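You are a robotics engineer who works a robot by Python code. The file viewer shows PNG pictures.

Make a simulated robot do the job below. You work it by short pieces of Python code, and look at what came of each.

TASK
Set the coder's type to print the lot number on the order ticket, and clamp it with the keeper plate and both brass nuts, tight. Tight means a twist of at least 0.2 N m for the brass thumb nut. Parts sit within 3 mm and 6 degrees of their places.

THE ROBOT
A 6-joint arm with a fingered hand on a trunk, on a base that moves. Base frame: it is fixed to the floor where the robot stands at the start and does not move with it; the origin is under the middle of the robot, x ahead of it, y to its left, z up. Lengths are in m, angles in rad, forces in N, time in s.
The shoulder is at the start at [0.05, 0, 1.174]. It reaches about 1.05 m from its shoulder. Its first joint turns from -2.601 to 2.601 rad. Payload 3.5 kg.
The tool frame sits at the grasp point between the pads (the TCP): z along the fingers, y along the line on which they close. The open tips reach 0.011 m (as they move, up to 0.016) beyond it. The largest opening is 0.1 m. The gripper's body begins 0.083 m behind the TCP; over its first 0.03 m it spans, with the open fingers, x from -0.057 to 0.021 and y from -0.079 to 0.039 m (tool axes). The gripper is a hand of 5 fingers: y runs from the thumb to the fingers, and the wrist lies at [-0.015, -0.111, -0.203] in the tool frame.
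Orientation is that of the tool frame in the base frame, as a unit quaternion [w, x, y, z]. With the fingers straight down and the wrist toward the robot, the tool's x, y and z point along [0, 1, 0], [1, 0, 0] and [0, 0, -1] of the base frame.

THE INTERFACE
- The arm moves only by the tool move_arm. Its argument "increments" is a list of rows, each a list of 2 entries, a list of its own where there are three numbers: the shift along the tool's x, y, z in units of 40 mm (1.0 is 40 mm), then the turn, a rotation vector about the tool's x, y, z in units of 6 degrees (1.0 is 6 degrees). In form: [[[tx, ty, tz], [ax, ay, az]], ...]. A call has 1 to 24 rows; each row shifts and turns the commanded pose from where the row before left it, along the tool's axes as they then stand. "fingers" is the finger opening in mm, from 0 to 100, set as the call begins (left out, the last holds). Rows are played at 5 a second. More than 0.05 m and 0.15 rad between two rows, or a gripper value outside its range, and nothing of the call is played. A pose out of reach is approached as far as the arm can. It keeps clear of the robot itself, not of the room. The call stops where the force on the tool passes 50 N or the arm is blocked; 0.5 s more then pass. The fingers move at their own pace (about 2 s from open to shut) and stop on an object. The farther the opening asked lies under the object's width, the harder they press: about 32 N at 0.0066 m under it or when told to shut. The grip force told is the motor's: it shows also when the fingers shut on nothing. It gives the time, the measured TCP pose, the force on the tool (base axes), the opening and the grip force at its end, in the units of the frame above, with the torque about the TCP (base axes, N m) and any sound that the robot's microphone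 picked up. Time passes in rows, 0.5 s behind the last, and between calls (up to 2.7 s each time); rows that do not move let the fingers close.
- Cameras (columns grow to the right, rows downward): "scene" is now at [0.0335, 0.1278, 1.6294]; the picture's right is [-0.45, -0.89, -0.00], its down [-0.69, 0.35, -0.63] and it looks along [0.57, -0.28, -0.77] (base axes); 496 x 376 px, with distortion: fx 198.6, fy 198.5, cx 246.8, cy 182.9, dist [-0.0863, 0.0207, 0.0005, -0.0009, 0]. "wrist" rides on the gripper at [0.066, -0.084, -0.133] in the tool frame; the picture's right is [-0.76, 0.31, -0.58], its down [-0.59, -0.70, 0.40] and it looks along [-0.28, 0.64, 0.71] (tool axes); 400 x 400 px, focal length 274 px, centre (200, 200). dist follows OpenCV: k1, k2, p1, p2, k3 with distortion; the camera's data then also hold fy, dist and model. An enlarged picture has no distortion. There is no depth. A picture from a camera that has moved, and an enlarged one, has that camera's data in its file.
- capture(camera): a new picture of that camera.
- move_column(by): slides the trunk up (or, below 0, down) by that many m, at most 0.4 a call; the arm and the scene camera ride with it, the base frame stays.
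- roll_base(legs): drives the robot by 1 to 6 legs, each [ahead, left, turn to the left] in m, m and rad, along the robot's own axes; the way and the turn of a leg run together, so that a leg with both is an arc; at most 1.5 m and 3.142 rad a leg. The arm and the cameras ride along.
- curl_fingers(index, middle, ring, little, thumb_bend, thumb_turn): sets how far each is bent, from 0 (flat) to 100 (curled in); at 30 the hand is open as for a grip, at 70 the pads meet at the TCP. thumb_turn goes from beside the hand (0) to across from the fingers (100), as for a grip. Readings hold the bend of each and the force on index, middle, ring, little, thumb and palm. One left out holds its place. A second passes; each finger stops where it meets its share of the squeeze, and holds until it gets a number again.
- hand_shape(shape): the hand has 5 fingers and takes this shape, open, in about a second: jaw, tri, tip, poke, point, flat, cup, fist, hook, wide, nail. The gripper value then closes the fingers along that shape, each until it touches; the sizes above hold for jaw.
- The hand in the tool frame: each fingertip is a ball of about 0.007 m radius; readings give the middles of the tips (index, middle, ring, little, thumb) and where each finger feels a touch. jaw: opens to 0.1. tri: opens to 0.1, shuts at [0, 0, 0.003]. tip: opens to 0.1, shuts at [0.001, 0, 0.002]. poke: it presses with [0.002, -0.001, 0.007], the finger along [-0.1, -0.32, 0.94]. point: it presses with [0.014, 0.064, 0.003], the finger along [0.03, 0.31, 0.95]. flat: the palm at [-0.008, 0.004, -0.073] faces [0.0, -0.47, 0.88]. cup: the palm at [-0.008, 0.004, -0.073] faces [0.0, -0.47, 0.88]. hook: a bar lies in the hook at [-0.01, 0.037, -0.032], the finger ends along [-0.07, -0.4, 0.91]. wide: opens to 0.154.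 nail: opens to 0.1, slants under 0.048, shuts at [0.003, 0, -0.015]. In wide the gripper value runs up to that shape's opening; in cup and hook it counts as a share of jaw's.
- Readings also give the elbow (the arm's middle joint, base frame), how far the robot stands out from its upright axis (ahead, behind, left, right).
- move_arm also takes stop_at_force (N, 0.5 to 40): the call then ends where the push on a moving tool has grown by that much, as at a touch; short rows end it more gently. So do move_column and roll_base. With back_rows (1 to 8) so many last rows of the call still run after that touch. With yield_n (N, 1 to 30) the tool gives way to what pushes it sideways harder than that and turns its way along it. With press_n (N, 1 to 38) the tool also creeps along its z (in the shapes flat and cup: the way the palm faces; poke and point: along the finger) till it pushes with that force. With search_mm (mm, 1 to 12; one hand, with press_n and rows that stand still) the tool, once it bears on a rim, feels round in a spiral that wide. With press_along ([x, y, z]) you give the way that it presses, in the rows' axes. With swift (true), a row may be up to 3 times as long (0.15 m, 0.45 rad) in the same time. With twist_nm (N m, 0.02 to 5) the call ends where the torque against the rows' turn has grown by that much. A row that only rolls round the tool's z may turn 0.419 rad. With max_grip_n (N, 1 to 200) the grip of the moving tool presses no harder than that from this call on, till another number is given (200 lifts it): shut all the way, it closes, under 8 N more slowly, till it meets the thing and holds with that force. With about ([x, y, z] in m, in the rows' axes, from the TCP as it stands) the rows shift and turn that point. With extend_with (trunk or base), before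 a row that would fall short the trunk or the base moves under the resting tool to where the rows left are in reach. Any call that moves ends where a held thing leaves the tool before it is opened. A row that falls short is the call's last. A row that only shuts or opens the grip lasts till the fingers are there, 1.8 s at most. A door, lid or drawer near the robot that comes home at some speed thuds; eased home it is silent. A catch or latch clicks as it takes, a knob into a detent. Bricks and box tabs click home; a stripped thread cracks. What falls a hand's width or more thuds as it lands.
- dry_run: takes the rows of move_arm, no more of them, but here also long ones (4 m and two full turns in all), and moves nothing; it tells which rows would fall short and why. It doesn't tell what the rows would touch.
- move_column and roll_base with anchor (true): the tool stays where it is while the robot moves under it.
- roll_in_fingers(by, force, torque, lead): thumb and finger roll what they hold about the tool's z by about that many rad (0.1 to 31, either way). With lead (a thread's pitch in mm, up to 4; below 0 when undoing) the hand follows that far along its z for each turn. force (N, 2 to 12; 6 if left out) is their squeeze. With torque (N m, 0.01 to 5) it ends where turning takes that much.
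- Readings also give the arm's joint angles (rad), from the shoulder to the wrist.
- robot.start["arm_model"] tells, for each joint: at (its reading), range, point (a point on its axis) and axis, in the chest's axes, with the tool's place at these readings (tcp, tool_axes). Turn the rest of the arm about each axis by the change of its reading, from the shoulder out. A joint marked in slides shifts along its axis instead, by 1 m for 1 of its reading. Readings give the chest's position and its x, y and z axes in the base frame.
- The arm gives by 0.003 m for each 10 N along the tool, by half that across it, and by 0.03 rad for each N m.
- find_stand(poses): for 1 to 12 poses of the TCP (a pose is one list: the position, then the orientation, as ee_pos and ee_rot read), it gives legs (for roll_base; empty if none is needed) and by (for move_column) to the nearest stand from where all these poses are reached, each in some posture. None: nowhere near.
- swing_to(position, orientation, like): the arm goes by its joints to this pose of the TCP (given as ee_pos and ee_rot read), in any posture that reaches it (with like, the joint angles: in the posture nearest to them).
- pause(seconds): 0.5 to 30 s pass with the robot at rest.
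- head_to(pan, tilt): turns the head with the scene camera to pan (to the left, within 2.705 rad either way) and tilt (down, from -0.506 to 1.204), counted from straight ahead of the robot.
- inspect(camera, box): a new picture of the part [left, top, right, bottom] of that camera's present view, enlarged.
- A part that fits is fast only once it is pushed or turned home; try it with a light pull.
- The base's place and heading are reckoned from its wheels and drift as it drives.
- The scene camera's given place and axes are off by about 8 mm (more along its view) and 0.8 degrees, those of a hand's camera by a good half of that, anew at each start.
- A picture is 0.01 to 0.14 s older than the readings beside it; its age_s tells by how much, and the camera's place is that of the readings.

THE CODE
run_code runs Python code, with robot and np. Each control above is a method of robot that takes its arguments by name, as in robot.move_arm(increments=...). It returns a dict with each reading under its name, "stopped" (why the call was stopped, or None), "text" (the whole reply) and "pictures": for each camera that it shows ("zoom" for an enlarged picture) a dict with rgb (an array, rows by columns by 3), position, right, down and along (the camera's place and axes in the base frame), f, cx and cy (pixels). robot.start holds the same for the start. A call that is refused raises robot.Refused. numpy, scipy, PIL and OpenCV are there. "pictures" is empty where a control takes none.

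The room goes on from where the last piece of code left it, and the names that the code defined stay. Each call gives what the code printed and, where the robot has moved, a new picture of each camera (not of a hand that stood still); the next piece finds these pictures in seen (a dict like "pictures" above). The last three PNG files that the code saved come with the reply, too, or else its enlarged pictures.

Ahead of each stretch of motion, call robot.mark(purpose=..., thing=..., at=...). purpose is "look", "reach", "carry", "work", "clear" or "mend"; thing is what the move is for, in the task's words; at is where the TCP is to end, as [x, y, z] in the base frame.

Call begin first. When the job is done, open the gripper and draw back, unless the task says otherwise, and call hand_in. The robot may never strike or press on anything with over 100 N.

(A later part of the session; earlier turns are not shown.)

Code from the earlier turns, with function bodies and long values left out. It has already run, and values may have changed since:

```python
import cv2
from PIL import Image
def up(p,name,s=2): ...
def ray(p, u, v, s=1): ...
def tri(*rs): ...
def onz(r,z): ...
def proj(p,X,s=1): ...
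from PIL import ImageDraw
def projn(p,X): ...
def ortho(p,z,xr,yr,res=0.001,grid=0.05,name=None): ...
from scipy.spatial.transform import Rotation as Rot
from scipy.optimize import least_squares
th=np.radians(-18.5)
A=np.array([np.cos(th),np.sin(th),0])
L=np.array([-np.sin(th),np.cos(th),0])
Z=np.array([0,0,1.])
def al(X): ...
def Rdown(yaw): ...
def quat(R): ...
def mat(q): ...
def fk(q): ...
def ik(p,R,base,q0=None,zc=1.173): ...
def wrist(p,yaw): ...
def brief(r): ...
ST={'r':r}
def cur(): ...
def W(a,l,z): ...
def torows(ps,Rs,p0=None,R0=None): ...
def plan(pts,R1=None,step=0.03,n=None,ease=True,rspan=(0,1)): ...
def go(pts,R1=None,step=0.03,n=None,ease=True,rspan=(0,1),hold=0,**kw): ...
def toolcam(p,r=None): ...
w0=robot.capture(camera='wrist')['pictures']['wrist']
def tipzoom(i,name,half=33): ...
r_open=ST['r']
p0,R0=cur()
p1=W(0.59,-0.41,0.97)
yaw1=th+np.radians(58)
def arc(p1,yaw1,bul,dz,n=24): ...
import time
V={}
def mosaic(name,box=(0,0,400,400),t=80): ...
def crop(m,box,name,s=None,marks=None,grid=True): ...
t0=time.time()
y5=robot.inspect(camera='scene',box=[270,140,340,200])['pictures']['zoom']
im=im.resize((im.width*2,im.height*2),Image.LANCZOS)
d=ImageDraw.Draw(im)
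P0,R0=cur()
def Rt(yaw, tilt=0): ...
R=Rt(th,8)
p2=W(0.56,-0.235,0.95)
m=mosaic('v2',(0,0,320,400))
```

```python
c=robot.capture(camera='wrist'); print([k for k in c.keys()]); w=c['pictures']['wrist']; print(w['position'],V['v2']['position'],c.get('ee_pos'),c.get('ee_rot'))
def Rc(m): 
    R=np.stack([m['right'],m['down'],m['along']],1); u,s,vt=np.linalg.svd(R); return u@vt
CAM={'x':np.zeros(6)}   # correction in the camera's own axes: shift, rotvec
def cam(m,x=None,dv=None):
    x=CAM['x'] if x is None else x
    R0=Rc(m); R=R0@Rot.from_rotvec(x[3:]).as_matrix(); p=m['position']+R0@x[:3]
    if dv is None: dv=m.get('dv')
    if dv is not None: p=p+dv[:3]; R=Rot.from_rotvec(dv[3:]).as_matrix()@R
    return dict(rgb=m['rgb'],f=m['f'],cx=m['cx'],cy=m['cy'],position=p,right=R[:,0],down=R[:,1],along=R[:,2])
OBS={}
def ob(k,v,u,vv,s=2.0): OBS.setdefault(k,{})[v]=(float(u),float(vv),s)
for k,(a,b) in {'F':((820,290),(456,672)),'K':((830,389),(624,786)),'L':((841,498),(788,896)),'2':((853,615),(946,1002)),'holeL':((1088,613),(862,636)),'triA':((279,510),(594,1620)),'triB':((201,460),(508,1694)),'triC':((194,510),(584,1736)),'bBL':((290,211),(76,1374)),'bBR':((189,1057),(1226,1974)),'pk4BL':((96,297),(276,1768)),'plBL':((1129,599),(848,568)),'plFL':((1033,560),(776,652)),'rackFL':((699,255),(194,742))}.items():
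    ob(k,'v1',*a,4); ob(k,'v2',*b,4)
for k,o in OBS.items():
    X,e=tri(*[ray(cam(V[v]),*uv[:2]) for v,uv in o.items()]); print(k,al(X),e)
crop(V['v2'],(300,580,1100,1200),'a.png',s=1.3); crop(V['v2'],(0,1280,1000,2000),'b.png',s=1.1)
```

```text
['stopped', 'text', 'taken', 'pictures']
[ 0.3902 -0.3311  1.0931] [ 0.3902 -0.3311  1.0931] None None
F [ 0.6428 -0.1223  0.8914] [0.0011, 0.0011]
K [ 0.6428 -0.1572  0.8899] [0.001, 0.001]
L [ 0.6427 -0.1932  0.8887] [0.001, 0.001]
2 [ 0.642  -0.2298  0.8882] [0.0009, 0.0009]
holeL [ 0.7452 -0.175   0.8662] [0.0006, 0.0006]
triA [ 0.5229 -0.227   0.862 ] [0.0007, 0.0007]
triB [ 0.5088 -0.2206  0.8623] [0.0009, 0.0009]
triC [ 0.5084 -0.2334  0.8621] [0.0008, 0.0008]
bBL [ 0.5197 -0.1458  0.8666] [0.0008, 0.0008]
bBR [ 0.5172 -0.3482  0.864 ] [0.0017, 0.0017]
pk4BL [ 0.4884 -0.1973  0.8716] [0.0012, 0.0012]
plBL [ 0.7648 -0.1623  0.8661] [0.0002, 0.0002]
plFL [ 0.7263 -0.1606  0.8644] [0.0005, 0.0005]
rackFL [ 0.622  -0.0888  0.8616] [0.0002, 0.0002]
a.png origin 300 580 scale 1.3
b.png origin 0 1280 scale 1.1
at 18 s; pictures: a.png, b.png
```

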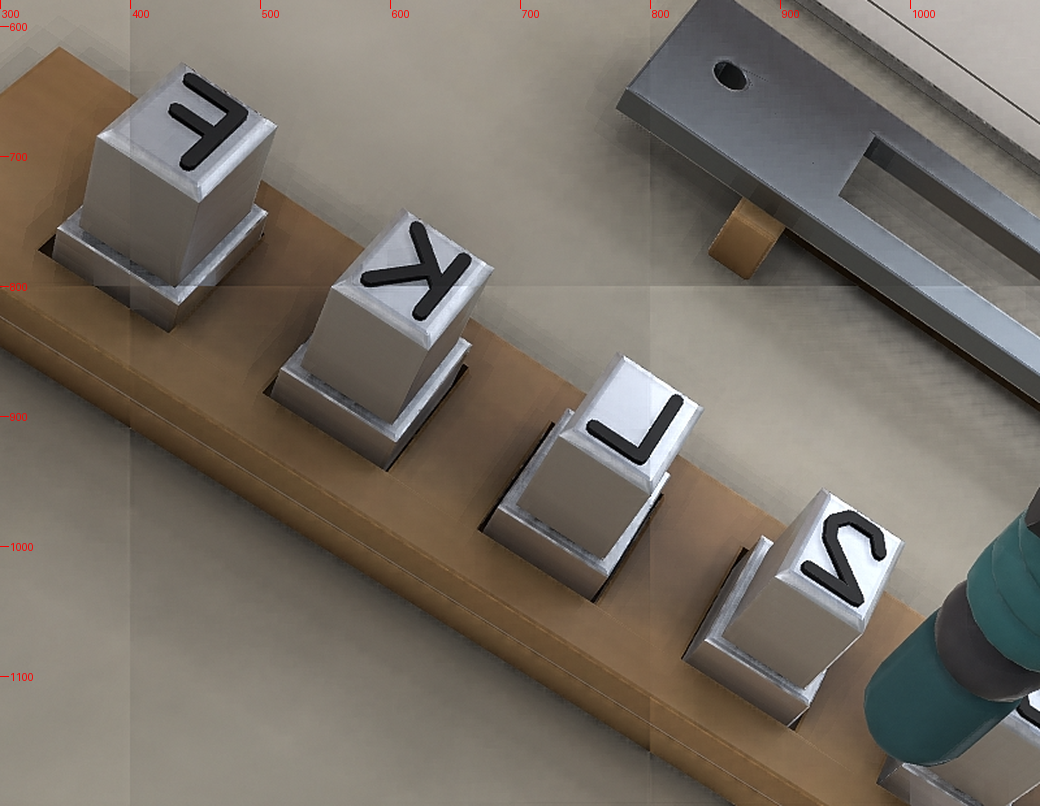

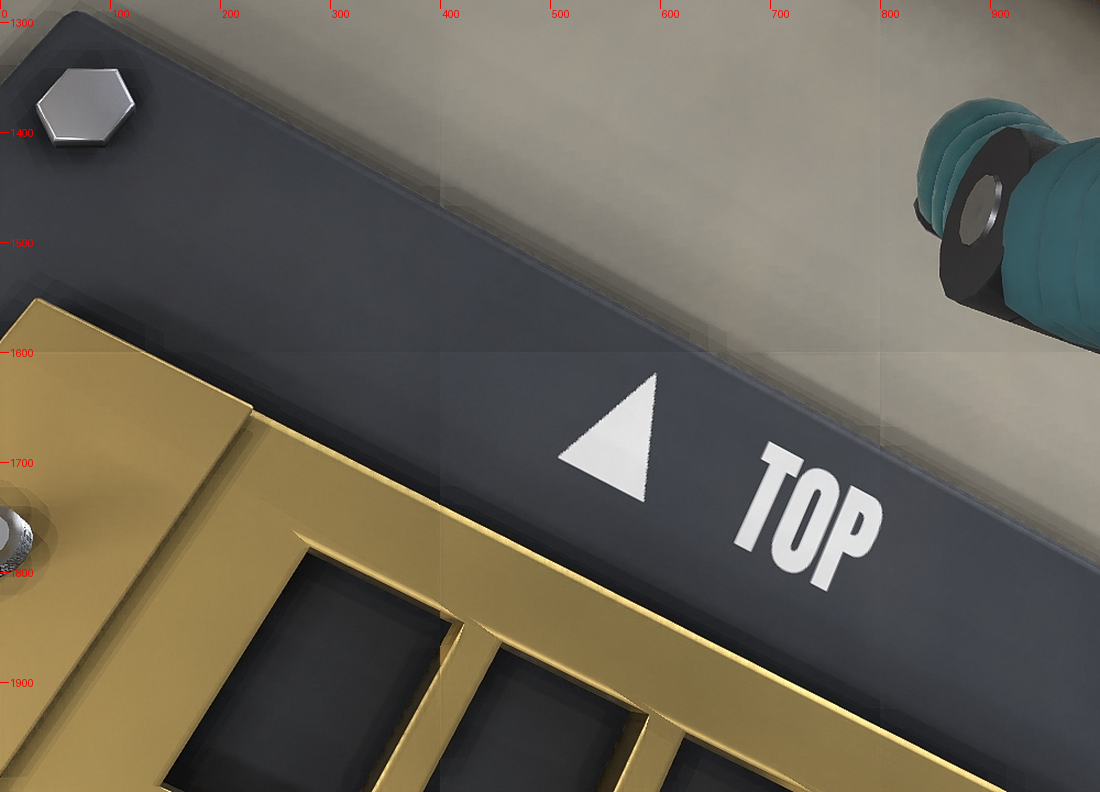

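```python
MT_p,MT_R=toolcam(V['v2'])
def gray(m):
    if 'g' not in m: m['g']=cv2.cvtColor(m['rgb'],cv2.COLOR_RGB2GRAY).astype(np.float32)
    return m['g']
def patch(v,X,half,res=0.0001):
    c=cam(V[v]); n=int(half/res); g=(np.arange(-n,n+1))*res
    G=X[None,None,:]-g[:,None,None]*A-g[None,:,None]*L
    uv=projn(c,G).astype(np.float32)
    return cv2.remap(gray(V[v]),uv[...,0]-0.5,uv[...,1]-0.5,cv2.INTER_LINEAR)
def hp(a): return cv2.GaussianBlur(a,(0,0),1.5)-cv2.GaussianBlur(a,(0,0),15)
def match(k,vref,v,X,half=0.006,srch=0.003,s=1.0,minc=0.5):
    # template round the reference view's observation, on the level plane through X
    Xr=onz(ray(cam(V[vref]),*OBS[k][vref][:2]),X[2])
    Xs=onz(ray(cam(V[v]),*OBS[k][v][:2]),X[2]) if v in OBS[k] else X
    a=hp(patch(vref,Xr,half)); b=hp(patch(v,Xs,half+srch))
    cc=cv2.matchTemplate(b,a,cv2.TM_CCOEFF_NORMED); i,j=np.unravel_index(cc.argmax(),cc.shape)
    if min(i,j)==0 or max(i,j)==cc.shape[0]-1 or cc.max()<minc: return None,cc.max()
    di=0.5*(cc[i-1,j]-cc[i+1,j])/(cc[i-1,j]-2*cc[i,j]+cc[i+1,j]); dj=0.5*(cc[i,j-1]-cc[i,j+1])/(cc[i,j-1]-2*cc[i,j]+cc[i,j+1])
    n=(cc.shape[0]-1)/2; Y=Xs-(i+di-n)*0.0001*A-(j+dj-n)*0.0001*L
    ob(k,v,*proj(cam(V[v]),Y),s); return (Y-Xs),cc.max()
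def tk(k): return tri(*[ray(cam(V[v]),*uv[:2]) for v,uv in OBS[k].items()])[0]
ob('TOP','v1',224,615);ob('TOP','v2',735,1750); ob('tri','v1',225,493);ob('tri','v2',562,1683)
ob('bBL','v2',78,1373,2); ob('bBL','v1',290,212,2)
for k,h in (('F',.006),('K',.006),('L',.006),('2',.006),('TOP',.012),('tri',.010)):
    print(k,match(k,'v2','v1',tk(k),half=h))
ob('triA','v2',596,1618,2);ob('triB','v2',506,1696,2);ob('triC','v2',586,1736,2)
ob('pk4BL','v2',279,1778,3); ob('padBL','v2',33,1551,2); ob('padBL','v1',180,163,3); ob('padBR','v2',229,1649,2); ob('padBR','v1',165,254,3)
ob('holeL','v2',862,638,2); ob('plFL','v2',780,649,2); ob('winFL','v2',945,730,2); ob('winFL','v1',1076,683,2); ob('winBL','v2',973,681,2); ob('winBL','v1',1129,700,2)
ob('plBL','v2',848,569,3); ob('rackFL','v2',195,742,4)
crop(V['v1'],(930,1050,1130,1250),'a.png',s=4)
crop(V['v1'],(0,0,400,500),'b.png',s=2)
```

```text
F (array([ 0.002 , -0.0007,  0.    ]), np.float32(0.7317771))
K (array([0.002 , 0.0005, 0.    ]), np.float32(0.67054075))
L (array([0.0018, 0.0012, 0.    ]), np.float32(0.5941645))
2 (array([0.002 , 0.0016, 0.    ]), np.float32(0.8142375))
TOP (array([0.0006, 0.0004, 0.    ]), np.float32(0.9853039))
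tri (array([0., 0., 0.]), np.float32(0.9914571))
a.png origin 930 1050 scale 4
b.png origin 0 0 scale 2
at 18 s; pictures: a.png, b.png
```

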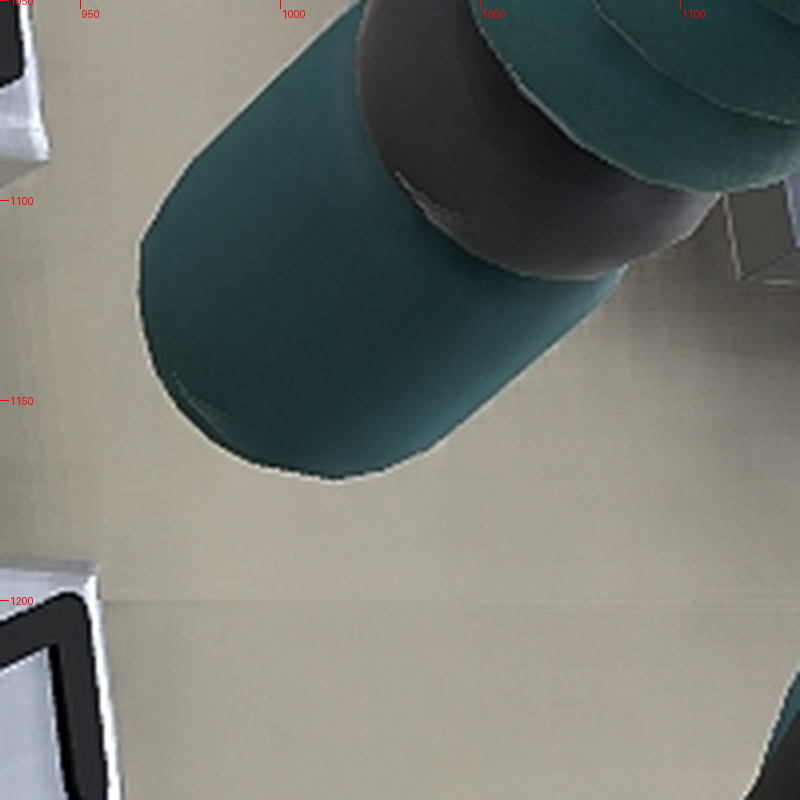

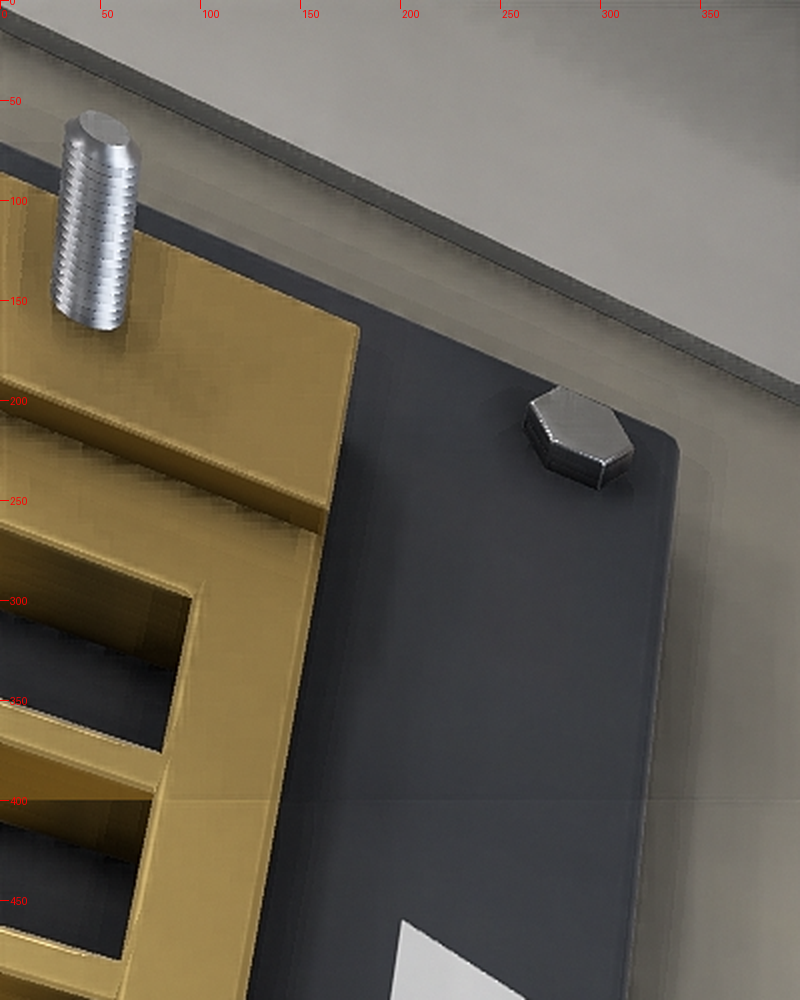

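```python
print(toolcam(robot.start['pictures']['wrist'],robot.start)[0], toolcam(w0,r_open)[0], toolcam(V['v1'],V['v1']['r'])[0], toolcam(V['v2'],V['v2']['r'])[0])
for k in('v1','v2'):
    rr=V[k]['r']; print(toolcam(rr['pictures']['wrist'],rr)[0] if rr['pictures'] else None, rr['pictures']['wrist']['position'] if rr['pictures'] else None, V[k]['position'])
    print(toolcam(V[k],rr)[1])
d=robot.dry_run(increments=[[[0,0,0],[0,0,0]]]); print(d['text'], d.keys())
```

```text
[ 0.0654 -0.0827 -0.1346] [ 0.0655 -0.0827 -0.1341] [ 0.0654 -0.0858 -0.1351] [ 0.0663 -0.0824 -0.1337]
None None [ 0.323  -0.5795  1.1041]
[[-0.756  -0.591  -0.2817]
 [ 0.3084 -0.701   0.643 ]
 [-0.5775  0.3992  0.7122]]
None None [ 0.3902 -0.3311  1.0931]
[[-0.757  -0.5879 -0.285 ]
 [ 0.3059 -0.7044  0.6405]
 [-0.5774  0.3976  0.713 ]]
every row is in reach
fingertips at the last pose, as now bent (base frame): [[0.478, -0.408, 0.947], [0.439, -0.41, 0.981], [0.43, -0.424, 0.988], [0.428, -0.434, 0.995], [0.43, -0.392, 0.948]] dict_keys(['stopped', 'text', 'every row is in reach', 'fingertips at the last pose, as now bent (base frame)', 'pictures'])
at 18 s; pictures: scene, wrist
```

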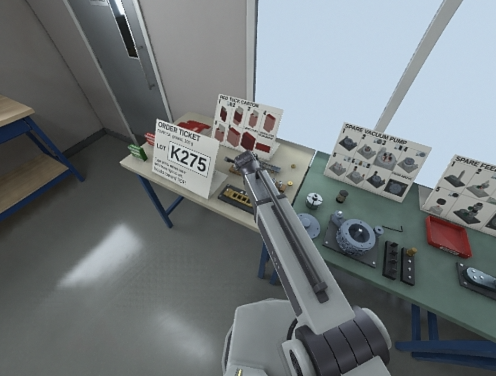

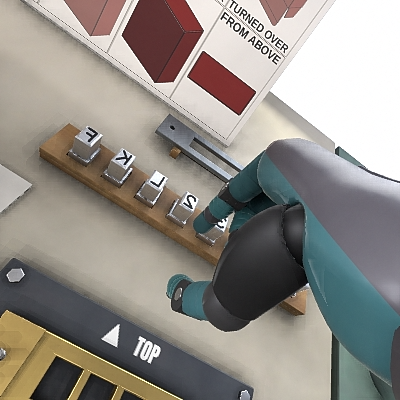

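```python
r=robot.pause(seconds=0.5); brief(r); ST['r']=r
w=robot.capture(camera='wrist')['pictures']['wrist']; print(w['position'],toolcam(w))
print(r['joint angles'],r['chest position'],r['chest axes'],r['fingertips'])
print(W(0.56,-0.235,0.95),quat(Rt(th,8)))
```

```text
t 18.6 stop None pos [0.4539, -0.4016, 0.9514] rot [-0.041, 0.808, 0.584, 0.056] F [0.0, 0.2, -0.2] T [0.03, 0.0, -0.02] open 0.0351 grip 0.1
[ 0.3903 -0.3312  1.0931] (array([ 0.0661, -0.0826, -0.1338]), array([[-0.756 , -0.5903, -0.2829],
       [ 0.3086, -0.7025,  0.6412],
       [-0.5773,  0.3974,  0.7132]]))
[-0.459, 1.531, 0.0, 0.101, -0.419, -1.005, 0.956] [-0.2341, -0.6674, 1.1726] [[1.0, 0.0033, 0.0007], [-0.0033, 1.0, -0.0012], [-0.0007, 0.0012, 1.0]] [[-0.0004, 0.0247, 0.0034], [-0.0088, -0.012, -0.0319], [-0.0242, -0.0164, -0.0406], [-0.0337, -0.0162, -0.0488], [-0.0001, -0.0265, 0.003]]
[ 0.4565 -0.4005  0.95  ] [np.float64(-0.040755196461051676), np.float64(0.8095970285345112), np.float64(0.5828264628162271), np.float64(0.05661253916435759)]
at 19 s; pictures: scene, wrist
```

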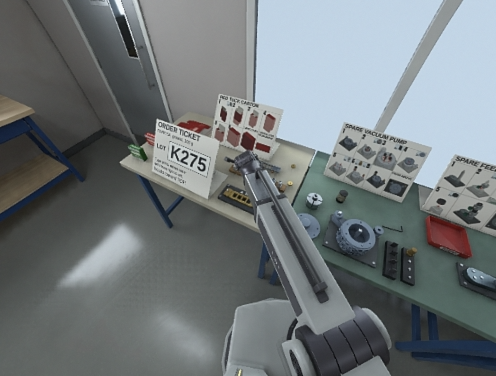

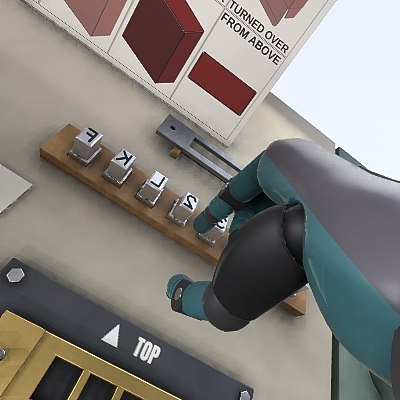

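```python
MT_p=np.array([0.066,-0.084,-0.133])
Ms=[toolcam(robot.start['pictures']['wrist'],robot.start)[1],toolcam(w0,r_open)[1],toolcam(V['v1'],V['v1']['r'])[1],toolcam(w)[1]]
MT_R=Rot.from_matrix(Ms).mean().as_matrix(); print(MT_R)
TIPS=[([-0.0004,0.0247,0.0034],(1015,1120),3.0),([0.0011,0.055,0.0003],((390/2-90.9)/1658.7*1368.5+1000,(390/2-242.4)/1658.7*1368.5+1000),3.0)]
LEVEL=[['F','K','L','2','3','4','5','7'],['triA','triB','triC','tri','TOP'],['bBL','bBR','bFL','bFR'],['padBL','padBR'],['holeL','holeR','plBL','plFL','winFL','winBL']]
DIST=[]; ZFIX=[]
XP={}
def ba(show=True,sp=0.0005,sr=0.0015):
    ks=[k for k in OBS if len(OBS[k])>=2]; vs=sorted({v for k in ks for v in OBS[k]})
    ki={k:i for i,k in enumerate(ks)}; nv=len(vs)
    x0=np.r_[CAM['x'],np.zeros(6*nv),np.concatenate([tk(k) for k in ks])]
    per={v:[(ki[k],)+OBS[k][v] for k in ks if v in OBS[k]] for v in vs}; per={v:np.array(a) for v,a in per.items()}
    def f(x,rep=False):
        X=x[6+6*nv:].reshape(-1,3); res=[x[:3]/0.004,x[3:6]/0.008]
        for i,v in enumerate(vs):
            dv=x[6+6*i:12+6*i]; res+=[dv[:3]/sp,dv[3:]/sr]; c=cam(V[v],x[:6],dv); a=per[v]
            e=projn(c,X[a[:,0].astype(int)])-a[:,1:3]; res.append((e/a[:,3:4]).ravel())
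            if rep: print(v,'dv',dv*1000,'rms px',np.sqrt((e**2).mean()).round(2),'worst',ks[int(a[np.abs(e).max(1).argmax(),0])],np.abs(e).max().round(1))
        Rm=MT_R@Rot.from_rotvec(x[3:6]).as_matrix(); pm=MT_p+MT_R@x[:3]
        for T_,uv,s in TIPS:
            q=Rm.T@(np.array(T_)-pm); e=q[:2]/q[2]*1368.5+1000-np.array(uv); res.append(e/s)
            if rep: print('tip',e)
        for g in LEVEL:
            z=np.array([X[ki[k],2] for k in g if k in ki])
            if len(z)>1: res.append((z-z.mean())/0.0003)
        for a,b,d_,s in DIST: res.append([(np.linalg.norm(X[ki[a]]-X[ki[b]])-d_)/s])
        for a,z,s in ZFIX: res.append([(X[ki[a],2]-z)/s])
        return np.concatenate(res)
    s=least_squares(f,x0,loss='soft_l1',f_scale=2.0,x_scale=0.001); x=s.x
    f(x,True); CAM['x']=x[:6]; C=np.linalg.inv(s.jac.T@s.jac); sd=np.sqrt(np.diag(C))
    print('cam shift (tool axes) mm',MT_R@x[:3]*1000,'sd',np.sqrt(np.diag(MT_R@C[:3,:3]@MT_R.T))*1000,'rot deg',np.degrees(x[3:6]),np.degrees(sd[3:6]))
    for i,v in enumerate(vs): V[v]['dv']=x[6+6*i:12+6*i]
    for k in ks:
        XP[k]=x[6+6*nv:].reshape(-1,3)[ki[k]]
        if show: print(k,al(XP[k]),(sd[6+6*nv:].reshape(-1,3)[ki[k]]*1000).round(1))
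ba()
```

```text
[[-0.7566 -0.5897 -0.2827]
 [ 0.308  -0.7027  0.6413]
 [-0.5768  0.3981  0.7133]]
v1 dv [ 0.0828 -0.027  -0.1191 -0.3518  0.0972  0.3111] rms px 1.31 worst bBR 6.3
v2 dv [-0.0828  0.027   0.1191  0.096  -0.0116 -0.5176] rms px 1.1 worst bBR 5.8
tip [2.4924 2.7745]
tip [-2.6775 -3.6721]
cam shift (tool axes) mm [-0.702  -0.9713 -4.3492] sd [1.5176 2.3132 2.5694] rot deg [-0.2214 -0.0602 -0.2561] [0.2318 0.2965 0.2711]
F [ 0.6446 -0.1229  0.8917] [1.4 1.8 1.6]
K [ 0.6434 -0.1585  0.8917] [1.3 1.5 1.6]
L [ 0.6424 -0.195   0.8917] [1.2 1.3 1.6]
2 [ 0.6417 -0.2313  0.8918] [1.2 1.  1.6]
holeL [ 0.7455 -0.1767  0.8673] [1.7 1.4 2. ]
triA [ 0.5223 -0.2294  0.8645] [1.7 1.4 1.4]
triB [ 0.5077 -0.2227  0.8644] [1.8 1.5 1.4]
triC [ 0.5076 -0.236   0.8645] [1.8 1.4 1.4]
bBL [ 0.5191 -0.1473  0.8677] [1.7 2.  1.5]
bBR [ 0.5164 -0.3509  0.8676] [2.1 1.1 1.5]
pk4BL [ 0.4869 -0.2003  0.8743] [1.9 1.7 1.7]
plBL [ 0.765  -0.1638  0.8673] [2.  1.5 2. ]
plFL [ 0.7255 -0.1627  0.8673] [1.7 1.4 1.9]
rackFL [ 0.6219 -0.0894  0.862 ] [2.  2.3 2.4]
TOP [ 0.5148 -0.2582  0.8644] [1.8 1.2 1.3]
tri [ 0.5124 -0.2292  0.8644] [1.8 1.4 1.4]
padBL [ 0.497  -0.159   0.8776] [1.8 1.9 1.6]
padBR [ 0.4967 -0.186   0.8776] [1.8 1.7 1.6]
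winFL [ 0.7346 -0.2062  0.8673] [1.4 1.2 1.9]
winBL [ 0.7561 -0.2059  0.8673] [1.6 1.2 1.9]
at 19 s; pictures: none, as the robot has not moved
```

```python
def toolpose(w):
    R=Rc(w)@MT_R.T; return w['position']-R@MT_p,R
def cur():
    return toolpose(robot.capture(camera='wrist')['pictures']['wrist'])
def show(m=None):
    p,R=cur(); e=Rot.from_matrix(Rdown(th).T@R).as_rotvec(degrees=True); print('  cam-derived',al(p),'rot vs square (x,y,z deg)',e.round(2))
def go(pts,R1=None,step=0.03,n=None,ease=True,rspan=(0,1),hold=0,**kw):
    ps,Rs=plan(pts,R1,step,n,ease,rspan)
    rows=torows(ps,Rs)+[[[0,0,0],[0,0,0]]]*hold
    r=robot.move_arm(increments=rows,**kw); ST['r']=r; brief(r); print('  target',al(np.array(pts[-1])),'read',al(np.array(r['ee_pos']))); show()
    return r
thr=th-np.radians(1.5)
p3=W(0.642,-0.192,0.918)
robot.mark(purpose='reach',thing='type K',at=p3.tolist())
r=go([W(0.61,-0.22,0.935),p3],Rt(thr,12),step=0.022)
m=mosaic('v3',(0,0,320,400))
crop(m,(0,0,2000,2000),'a.png',s=0.5)
y6=robot.inspect(camera='scene',box=[195,125,285,195])['pictures']['zoom']; up(y6,'b.png')
```

```text
t 20.3 stop None pos [0.5486, -0.3853, 0.9153] rot [-0.06, 0.813, 0.572, 0.085] F [-0.5, 0.1, 0.7] T [0.0, -0.01, 0.0] open 0.0351 grip 0.1
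  target [ 0.642 -0.192  0.918] read [ 0.6425 -0.1913  0.9153]
  cam-derived [ 0.6421 -0.1912  0.9176] rot vs square (x,y,z deg) [-0.13 11.94  1.22]
a.png origin 0 0 scale 0.5
at 20 s; pictures: scene, wrist, a.png, b.png
```

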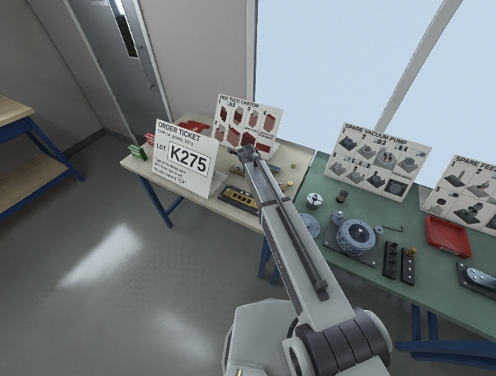

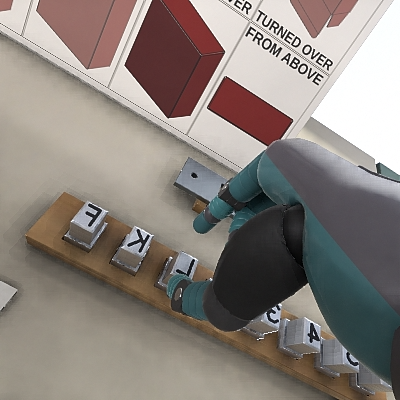

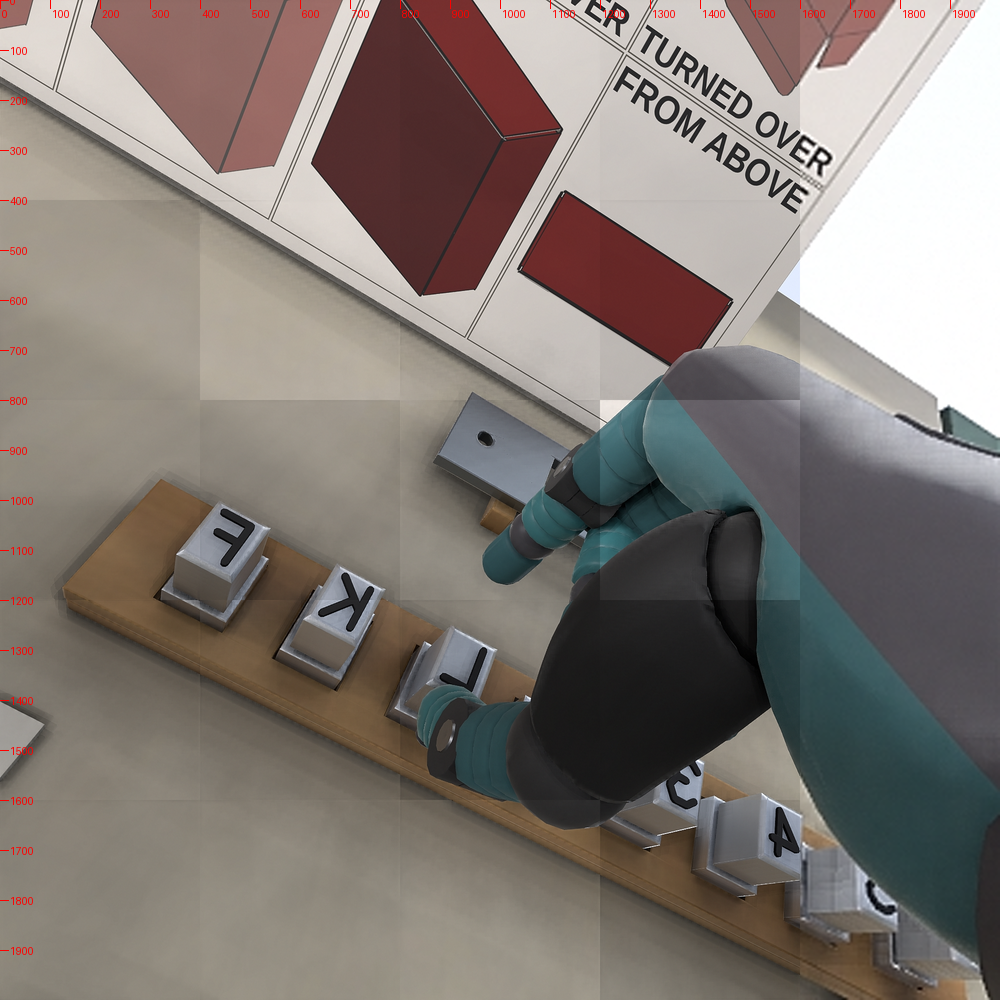

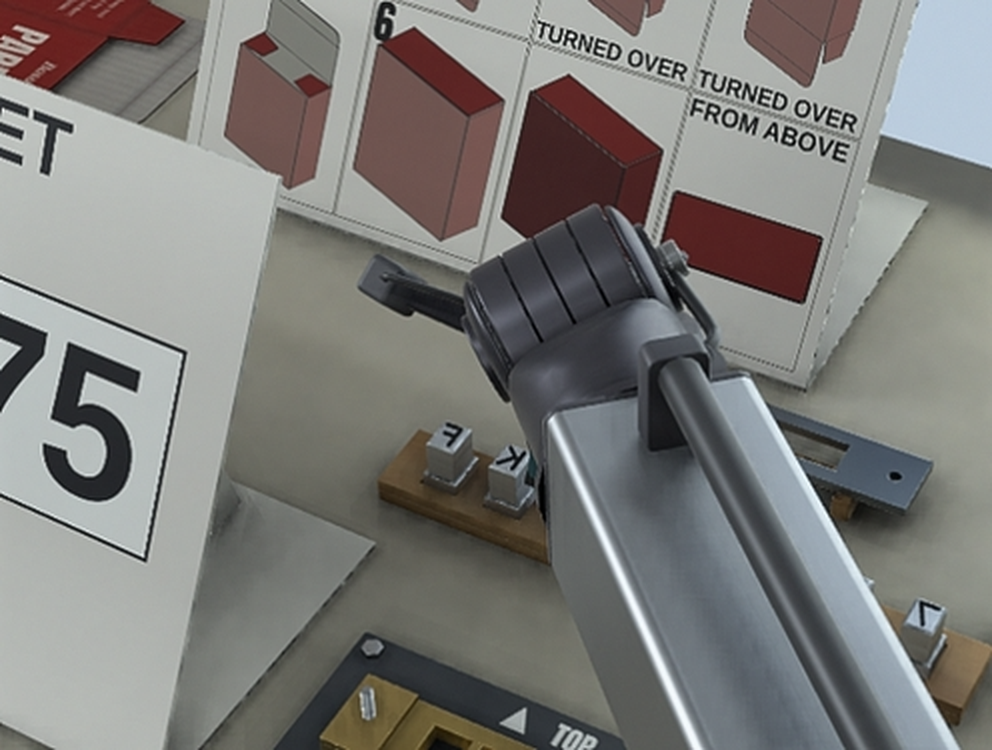

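```python
for k in ('F','K'): print(k,match(k,'v2','v3',XP[k],half=.006))
ob('4','v1',882,887,1); ob('4','v3',1568,1666); print(match('4','v1','v3',np.r_[tk('4')[:2],XP['K'][2]],half=.006))
ob('holeL','v3',971,876,2); ob('plBL','v3',946,786,3); ob('plFL','v3',868,918,3); ob('rackFL','v3',128,1175,4)
ob('sheet','v2',163,923,3); ob('sheet','v3',93,1448,3); 
ob('c1','v2',778,413,2); ob('c1','v3',842,591,2); ob('c1','v1',1187,549,2)
ob('c2','v2',453,180,2); ob('c2','v3',438,346,2); ob('c2','v1',1139,348,2)
ob('c3','v2',938,381,3); ob('c3','v3',1036,541,3)
ob('c4','v2',1279,460,3); ob('c4','v3',1464,602,3)
ob('rackBL','v2',346,616,3); ob('rackBL','v3',322,958,3)
ba()
def topview(v,X,half,name=None,res=0.00005,yaw=th,marks=None):
    c=cam(V[v]); ha,hl=(half,half) if np.isscalar(half) else half
    a_=np.array([np.cos(yaw),np.sin(yaw),0]); l_=np.array([-np.sin(yaw),np.cos(yaw),0])
    ga=np.arange(-int(ha/res),int(ha/res)+1)*res; gl=np.arange(-int(hl/res),int(hl/res)+1)*res
    G=X[None,None,:]-ga[:,None,None]*a_-gl[None,:,None]*l_
    uv=projn(c,G).astype(np.float32); im=Image.fromarray(cv2.remap(V[v]['rgb'],uv[...,0]-0.5,uv[...,1]-0.5,cv2.INTER_CUBIC))
    d=ImageDraw.Draw(im); cx,cy=int(hl/res),int(ha/res); d.line([(cx-5,cy),(cx+5,cy)],fill=(255,0,0)); d.line([(cx,cy-5),(cx,cy+5)],fill=(255,0,0)); d.text((2,2),v,fill=(255,0,0))
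    if name: im.save(name)
    return im
def hcat(ims,name,vert=False):
    if vert: o=Image.new('RGB',(max(i.width for i in ims),sum(i.height for i in ims)))
    else: o=Image.new('RGB',(sum(i.width for i in ims),max(i.height for i in ims)))
    x=0
    for i in ims: o.paste(i,(0,x) if vert else (x,0)); x+=i.height if vert else i.width
    o.save(name)
hcat([topview(v,XP['K']-Z*0.001,0.0125,res=0.0000625) for v in ('v1','v2','v3')],'a.png')
crop(V['v3'],(520,1100,820,1400),'b.png',s=3)
```

```text
F (array([ 0.0024, -0.0003,  0.    ]), np.float32(0.9449806))
K (array([ 0.0023, -0.0006,  0.    ]), np.float32(0.94764704))
(array([-0.0014,  0.0004,  0.    ]), np.float32(0.76702464))
v1 dv [ 0.0159 -0.1379 -0.0419 -0.4918 -0.2031  0.197 ] rms px 1.48 worst bBR 6.5
v2 dv [ 0.4199 -0.0287  0.1101  0.0152 -0.5578 -0.1084] rms px 1.26 worst bBR 6.1
v3 dv [-0.4404  0.1676 -0.0678  0.4566  0.5974 -0.3785] rms px 1.25 worst plFL 4.0
tip [3.8219 1.4107]
tip [-3.5939 -2.278 ]
cam shift (tool axes) mm [ 1.2734 -3.4337 -6.5444] sd [1.2407 2.062  2.1809] rot deg [-0.2644  0.1809 -0.0677] [0.1853 0.2069 0.2018]
F [ 0.6451 -0.1213  0.893 ] [1.2 1.3 1.5]
K [ 0.6437 -0.1574  0.893 ] [1.2 1.1 1.5]
L [ 0.6425 -0.1943  0.893 ] [1.2 1.  1.5]
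2 [ 0.6415 -0.2309  0.8931] [1.2 0.8 1.5]
holeL [ 0.7469 -0.1762  0.8686] [1.2 1.  1.7]
triA [ 0.5212 -0.2284  0.8651] [1.7 1.1 1.4]
triB [ 0.5065 -0.2216  0.8651] [1.7 1.2 1.4]
triC [ 0.5063 -0.235   0.8651] [1.7 1.2 1.4]
bBL [ 0.5183 -0.1456  0.8685] [1.6 1.5 1.5]
bBR [ 0.5147 -0.351   0.8684] [1.9 1.  1.5]
pk4BL [ 0.4856 -0.1989  0.875 ] [1.8 1.4 1.7]
plBL [ 0.7663 -0.1634  0.8686] [1.4 1.2 1.7]
plFL [ 0.7255 -0.1619  0.8686] [1.3 1.1 1.7]
rackFL [ 0.6229 -0.0875  0.8627] [1.6 1.7 2.2]
TOP [ 0.5136 -0.2574  0.8651] [1.7 1.  1.3]
tri [ 0.5113 -0.2282  0.8651] [1.7 1.2 1.3]
padBL [ 0.496  -0.1573  0.8784] [1.7 1.5 1.5]
padBR [ 0.4956 -0.1845  0.8784] [1.8 1.4 1.5]
winFL [ 0.7355 -0.2059  0.8686] [1.2 0.9 1.7]
winBL [ 0.7572 -0.2057  0.8686] [1.3 1.  1.7]
4 [ 0.6388 -0.3076  0.8931] [1.3 0.6 1.5]
sheet [ 0.5931 -0.1034  0.851 ] [1.7 1.6 2.8]
c1 [ 0.8076 -0.1229  0.8658] [1.8 1.3 2. ]
c2 [ 0.8091 -0.0231  0.8656] [2.5 1.9 2.2]
c3 [ 0.8209 -0.1553  0.8945] [8.1 2.7 5.5]
c4 [ 0.8411 -0.244   0.9248] [5.8 3.8 3.8]
rackBL [ 0.6666 -0.0883  0.863 ] [2.8 1.6 3.8]
b.png origin 520 1100 scale 3
at 20 s; pictures: a.png, b.png
```

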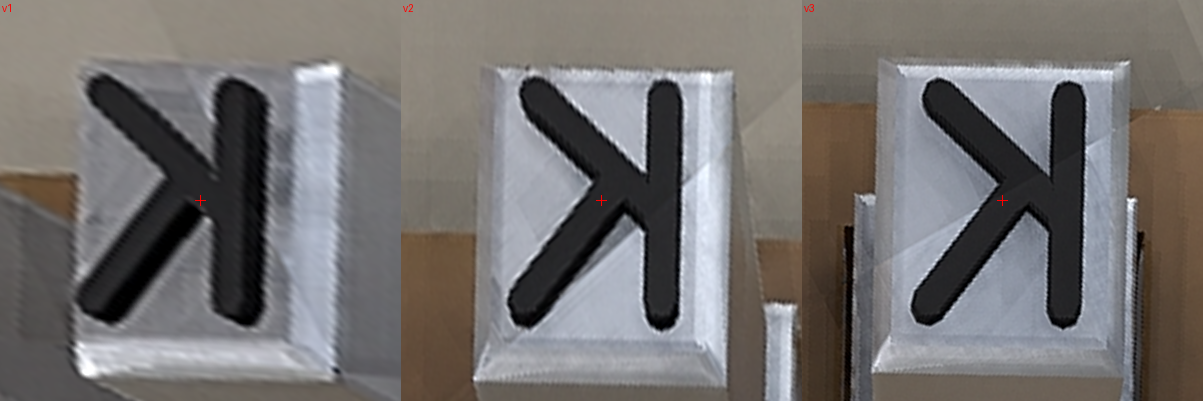

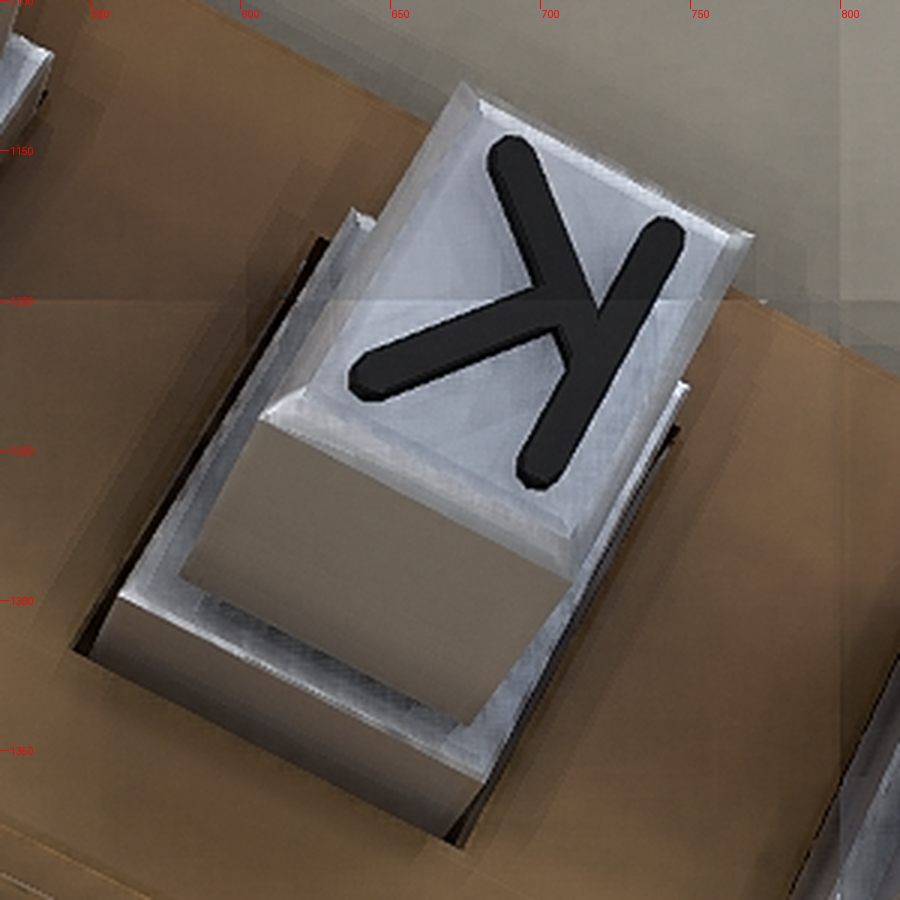

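```python
RK=Rt(th-np.radians(1.7),12)
pK=W(0.6433,-0.1574,0.883)-RK@np.array([0,0,0.003])
robot.mark(purpose='reach',thing='type K',at=pK.tolist())
r=go([pK+Z*0.012-L*0.006,pK],RK,n=7)
print(r['finger forces'])
m=mosaic('v4',(0,0,320,400))
crop(m,(300,700,1400,1800),'a.png',s=0.9)
y6=robot.inspect(camera='scene',box=[195,125,285,195])['pictures']['zoom']; up(y6,'b.png')
```

```text
t 22.1 stop None pos [0.5592, -0.3535, 0.8842] rot [-0.063, 0.815, 0.569, 0.086] F [-0.1, 0.3, 0.2] T [0.03, -0.02, 0.01] open 0.0351 grip 0.1
  target [ 0.6433 -0.158   0.8859] read [ 0.6425 -0.1578  0.8842]
  cam-derived [ 0.6419 -0.1558  0.8859] rot vs square (x,y,z deg) [ 0.08 12.35  1.79]
[0.0, 0.0, 0.0, 0.1, 0.0, 0.0]
a.png origin 300 700 scale 0.9
at 22 s; pictures: scene, wrist, a.png, b.png
```

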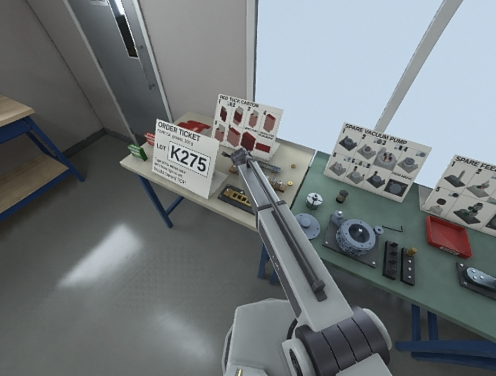

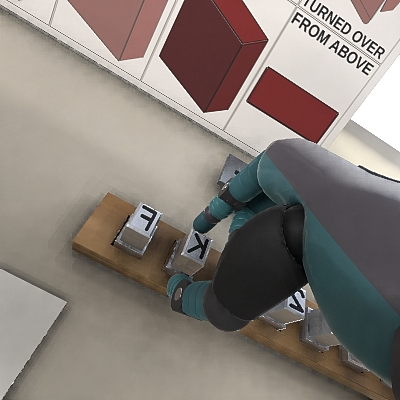

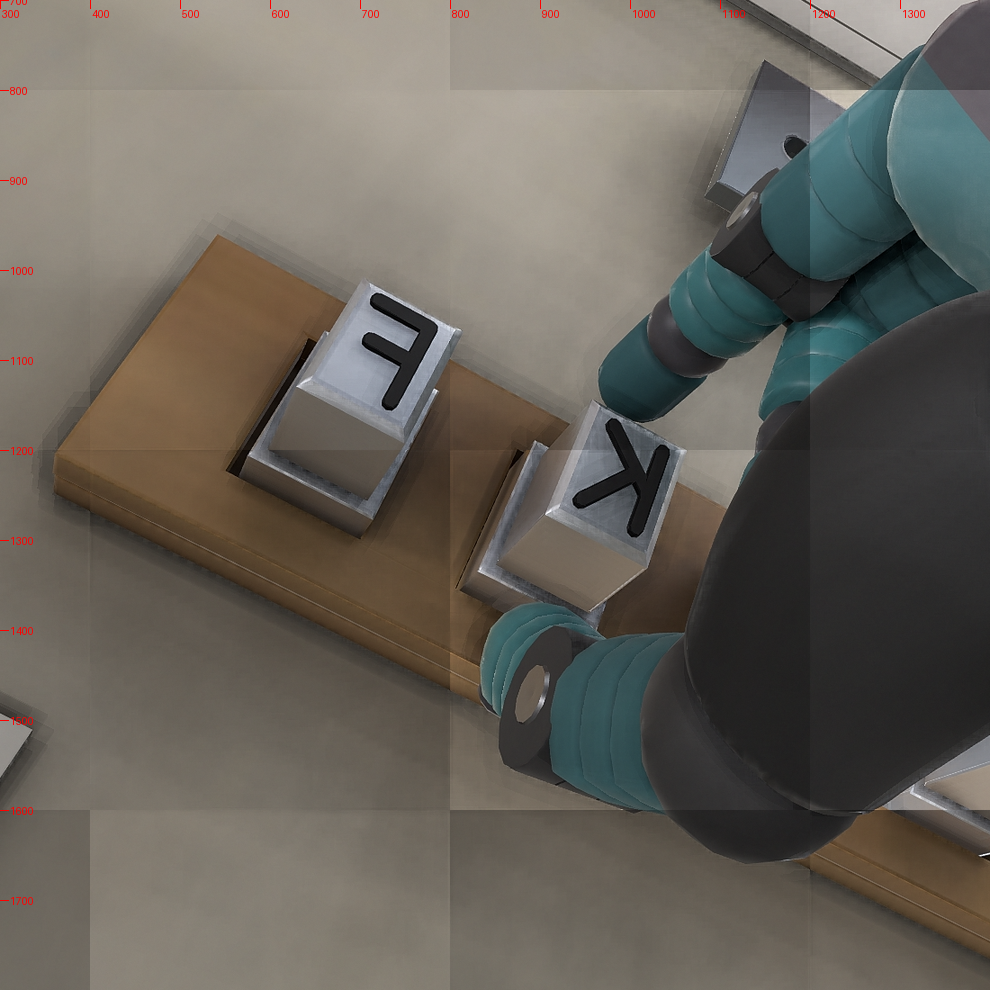

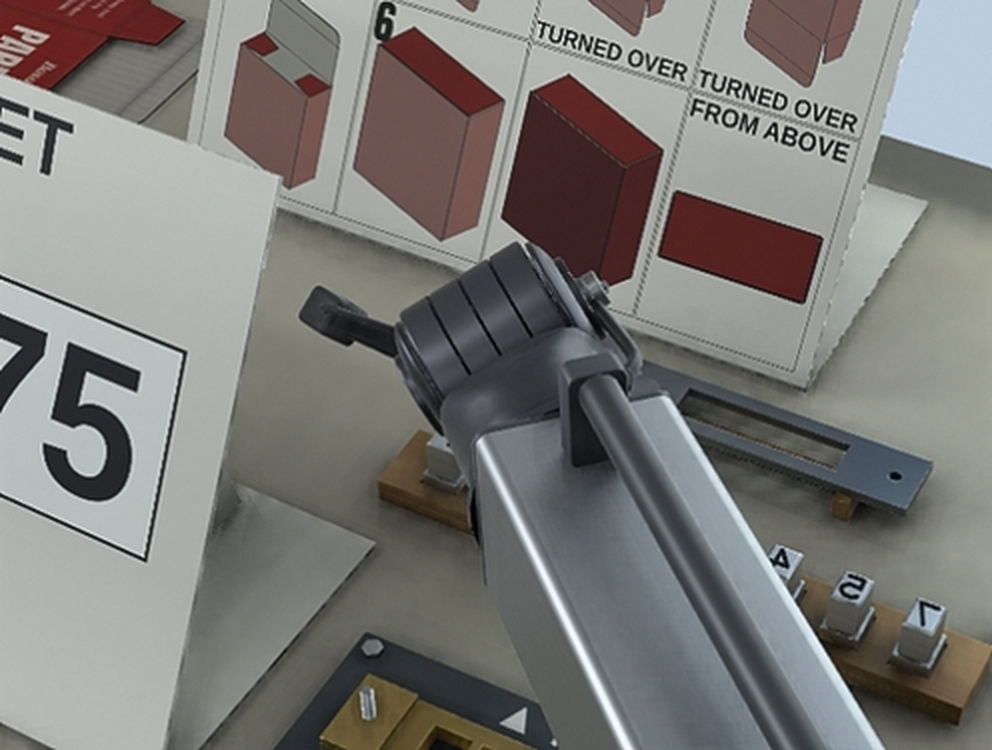

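```python
for k in ('F','K'): print(k,match(k,'v3','v4',XP[k],half=.006,srch=0.004))
ob('plBL','v4',1149,768,3); ob('plFL','v4',1090,900,3); ob('rackFL','v4',362,1200,4); ob('rackBL','v4',542,960,3); ob('sheet','v4',336,1511,3)
crop(m,(700,100,1600,800),'a.png',s=1)
def intool(X,v):
    c=cam(V[v]); Rcam=np.stack([c['right'],c['down'],c['along']],1)
    q=Rcam.T@(X-c['position']); Rm=MT_R@Rot.from_rotvec(CAM['x'][3:]).as_matrix(); return Rm@q+MT_p+MT_R@CAM['x'][:3]
ba(show=False,sp=0.001,sr=0.003)
for k in('F','K','L','2','4'): print(k,al(XP[k]))
print(intool(XP['K']-A*0.0004-Z*0.010,'v4'))
```

```text
F (array([0.0004, 0.0021, 0.    ]), np.float32(0.9406035))
K (array([0.0003, 0.0022, 0.    ]), np.float32(0.89047104))
a.png origin 700 100 scale 1
v1 dv [ 0.0925 -0.4212 -0.2833 -0.89   -1.1768  0.0022] rms px 1.43 worst bBR 6.7
v2 dv [ 0.6099  0.367   0.1606  1.2714 -0.4095  0.0882] rms px 1.28 worst bBR 6.2
v3 dv [-0.4101  0.7988 -0.0485  1.8812  0.3595  0.129 ] rms px 1.46 worst plFL 6.3
v4 dv [-0.2767 -0.7359  0.1695 -1.5378  1.0156 -0.7867] rms px 1.36 worst rackFL 3.2
tip [3.3829 1.7362]
tip [-3.1816 -2.4324]
cam shift (tool axes) mm [ 0.5386 -2.9336 -5.989 ] sd [1.3614 2.2059 2.4368] rot deg [-0.1886  0.0767 -0.1916] [0.249  0.2592 0.2512]
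F [ 0.6456 -0.1206  0.8917]
K [ 0.6442 -0.1568  0.8918]
L [ 0.6432 -0.1937  0.8917]
2 [ 0.6423 -0.2304  0.8918]
4 [ 0.6398 -0.3072  0.8919]
[-0.0006  0.0021  0.0042]
at 22 s; pictures: a.png
```

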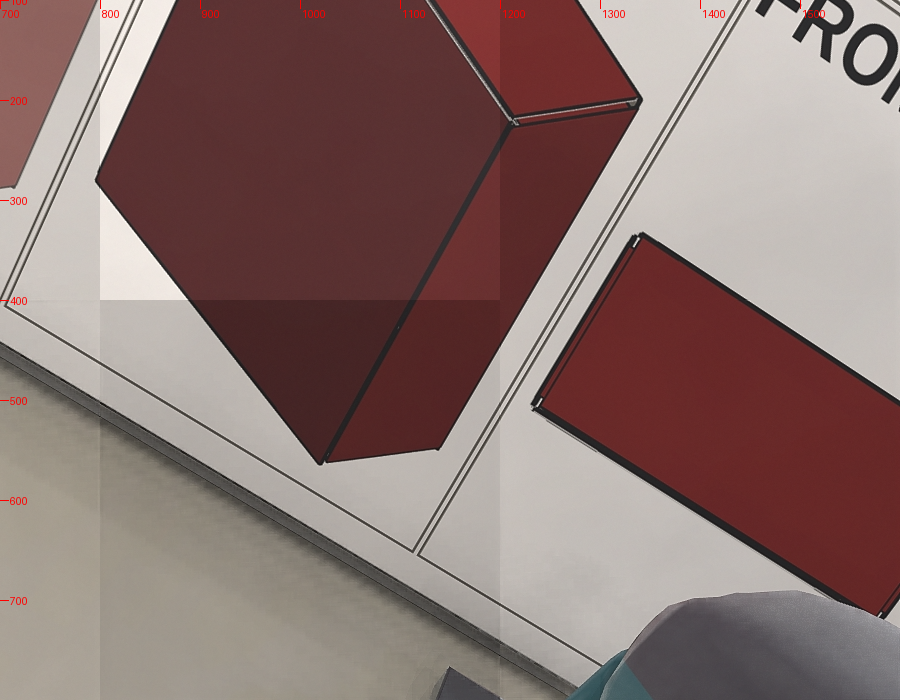

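```python
ob('c1','v4',1020,564,2); ob('c3','v4',1231,507,3); ob('c5','v4',796,179,2); ob('c5','v3',622,326,2); ob('c5','v2',607,176,2); ob('c6','v4',1115,654,2); ob('c6','v3',934,675,2); ob('c6','v2',851,492,2)
def H(p,R): M=np.eye(4);M[:3,:3]=R;M[:3,3]=p;return M
def Hr(r): return H(np.array(r['ee_pos']),mat(r['ee_rot']))
D=[np.linalg.inv(H(p0,mat(r_open['ee_rot'])))@H(p1,Rdown(yaw1)), np.linalg.inv(Hr(V['v1']['r']))@H(p2,Rt(th,8)), np.linalg.inv(H(*toolpose(w)))@H(p3,Rt(thr,12)), np.linalg.inv(H(*toolpose(V['v3'])))@H(pK,RK)]
Cs=[np.eye(4)]
for d_ in D[1:]: Cs.append(Cs[-1]@d_)
vs=['v1','v2','v3','v4']
def dd(Ha,Hb): return np.r_[al(Ha[:3,3]-Hb[:3,3])*1000,al(Rot.from_matrix(Ha[:3,:3]@Hb[:3,:3].T).as_rotvec(degrees=True))].round(2)
def ex(x): return H(x[:3],Rot.from_rotvec(x[3:]).as_matrix())
B0=H(p1,Rdown(yaw1))
def ff(x): return np.concatenate([np.r_[dd_(B0@ex(x)@C,Hm)] for C,v in zip(Cs,vs) for Hm in (Hr(V[v]['r']),H(*toolpose(V[v])))])
def dd_(Ha,Hb): return np.r_[(Ha[:3,3]-Hb[:3,3])/0.001,Rot.from_matrix(Ha[:3,:3]@Hb[:3,:3].T).as_rotvec()/0.003]
x=least_squares(ff,np.zeros(6)).x; print(x)
for C,v in zip(Cs,vs):
    Hc=B0@ex(x)@C; V[v]['cmd']=Hc; print(v,'read-cmd',dd(Hr(V[v]['r']),Hc),'cam-cmd',dd(H(*toolpose(V[v])),Hc))
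ba(show=False,sp=0.001,sr=0.003)
for v in vs:
    c=cam(V[v]); Rcam=np.stack([c['right'],c['down'],c['along']],1); Rm=MT_R@Rot.from_rotvec(CAM['x'][3:]).as_matrix(); R_=Rcam@Rm.T; p_=c['position']-R_@(MT_p+MT_R@CAM['x'][:3])
    print(v,'vis-cmd',dd(H(p_,R_),V[v]['cmd']))
```

```text
[-0.0015  0.0004 -0.0003  0.0002 -0.0002 -0.0003]
v1 read-cmd [ 0.15  0.9  -1.05 -0.   -0.11 -0.34] cam-cmd [-0.26 -0.62  1.19  0.07 -0.17 -0.24]
v2 read-cmd [-1.09 -0.8   0.28 -0.04 -0.07 -0.03] cam-cmd [ 0.28 -0.92  1.06 -0.08 -0.04 -0.19]
v3 read-cmd [ 1.1  -0.31 -1.63 -0.13 -0.03  0.17] cam-cmd [ 0.72 -0.17  0.7  -0.14 -0.05  0.19]
v4 read-cmd [-0.17 -0.01 -1.11  0.11  0.21  0.26] cam-cmd [-0.74  1.94  0.56  0.22  0.2   0.12]
v1 dv [ 0.1152 -0.3732 -0.3265 -0.8529 -0.8333 -0.0957] rms px 1.39 worst bBR 6.6
v2 dv [ 0.584   0.1887  0.2041  2.5135 -0.7142 -0.0269] rms px 1.42 worst bBR 6.1
v3 dv [-0.5084  0.6783  0.0835  2.4969  0.1823  0.0303] rms px 1.46 worst plFL 6.4
v4 dv [-0.1836 -0.4763  0.0359 -4.3462  1.3106 -0.5968] rms px 19.74 worst c5 92.4
tip [3.3098 1.9207]
tip [-3.1807 -2.6361]
cam shift (tool axes) mm [ 0.4533 -2.6979 -5.5069] sd [1.3468 2.1741 2.3987] rot deg [-0.1724  0.1241 -0.1931] [0.2485 0.2592 0.2505]
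v1 vis-cmd [ 0.12 -1.02  0.95  0.04 -0.23 -0.25]
v2 vis-cmd [ 0.76 -0.18  1.13  0.06 -0.04 -0.19]
v3 vis-cmd [-0.12  0.66  0.62 -0.01  0.    0.19]
v4 vis-cmd [-0.76  0.7   0.78 -0.04  0.19  0.08]
at 22 s; pictures: none, as the robot has not moved
```

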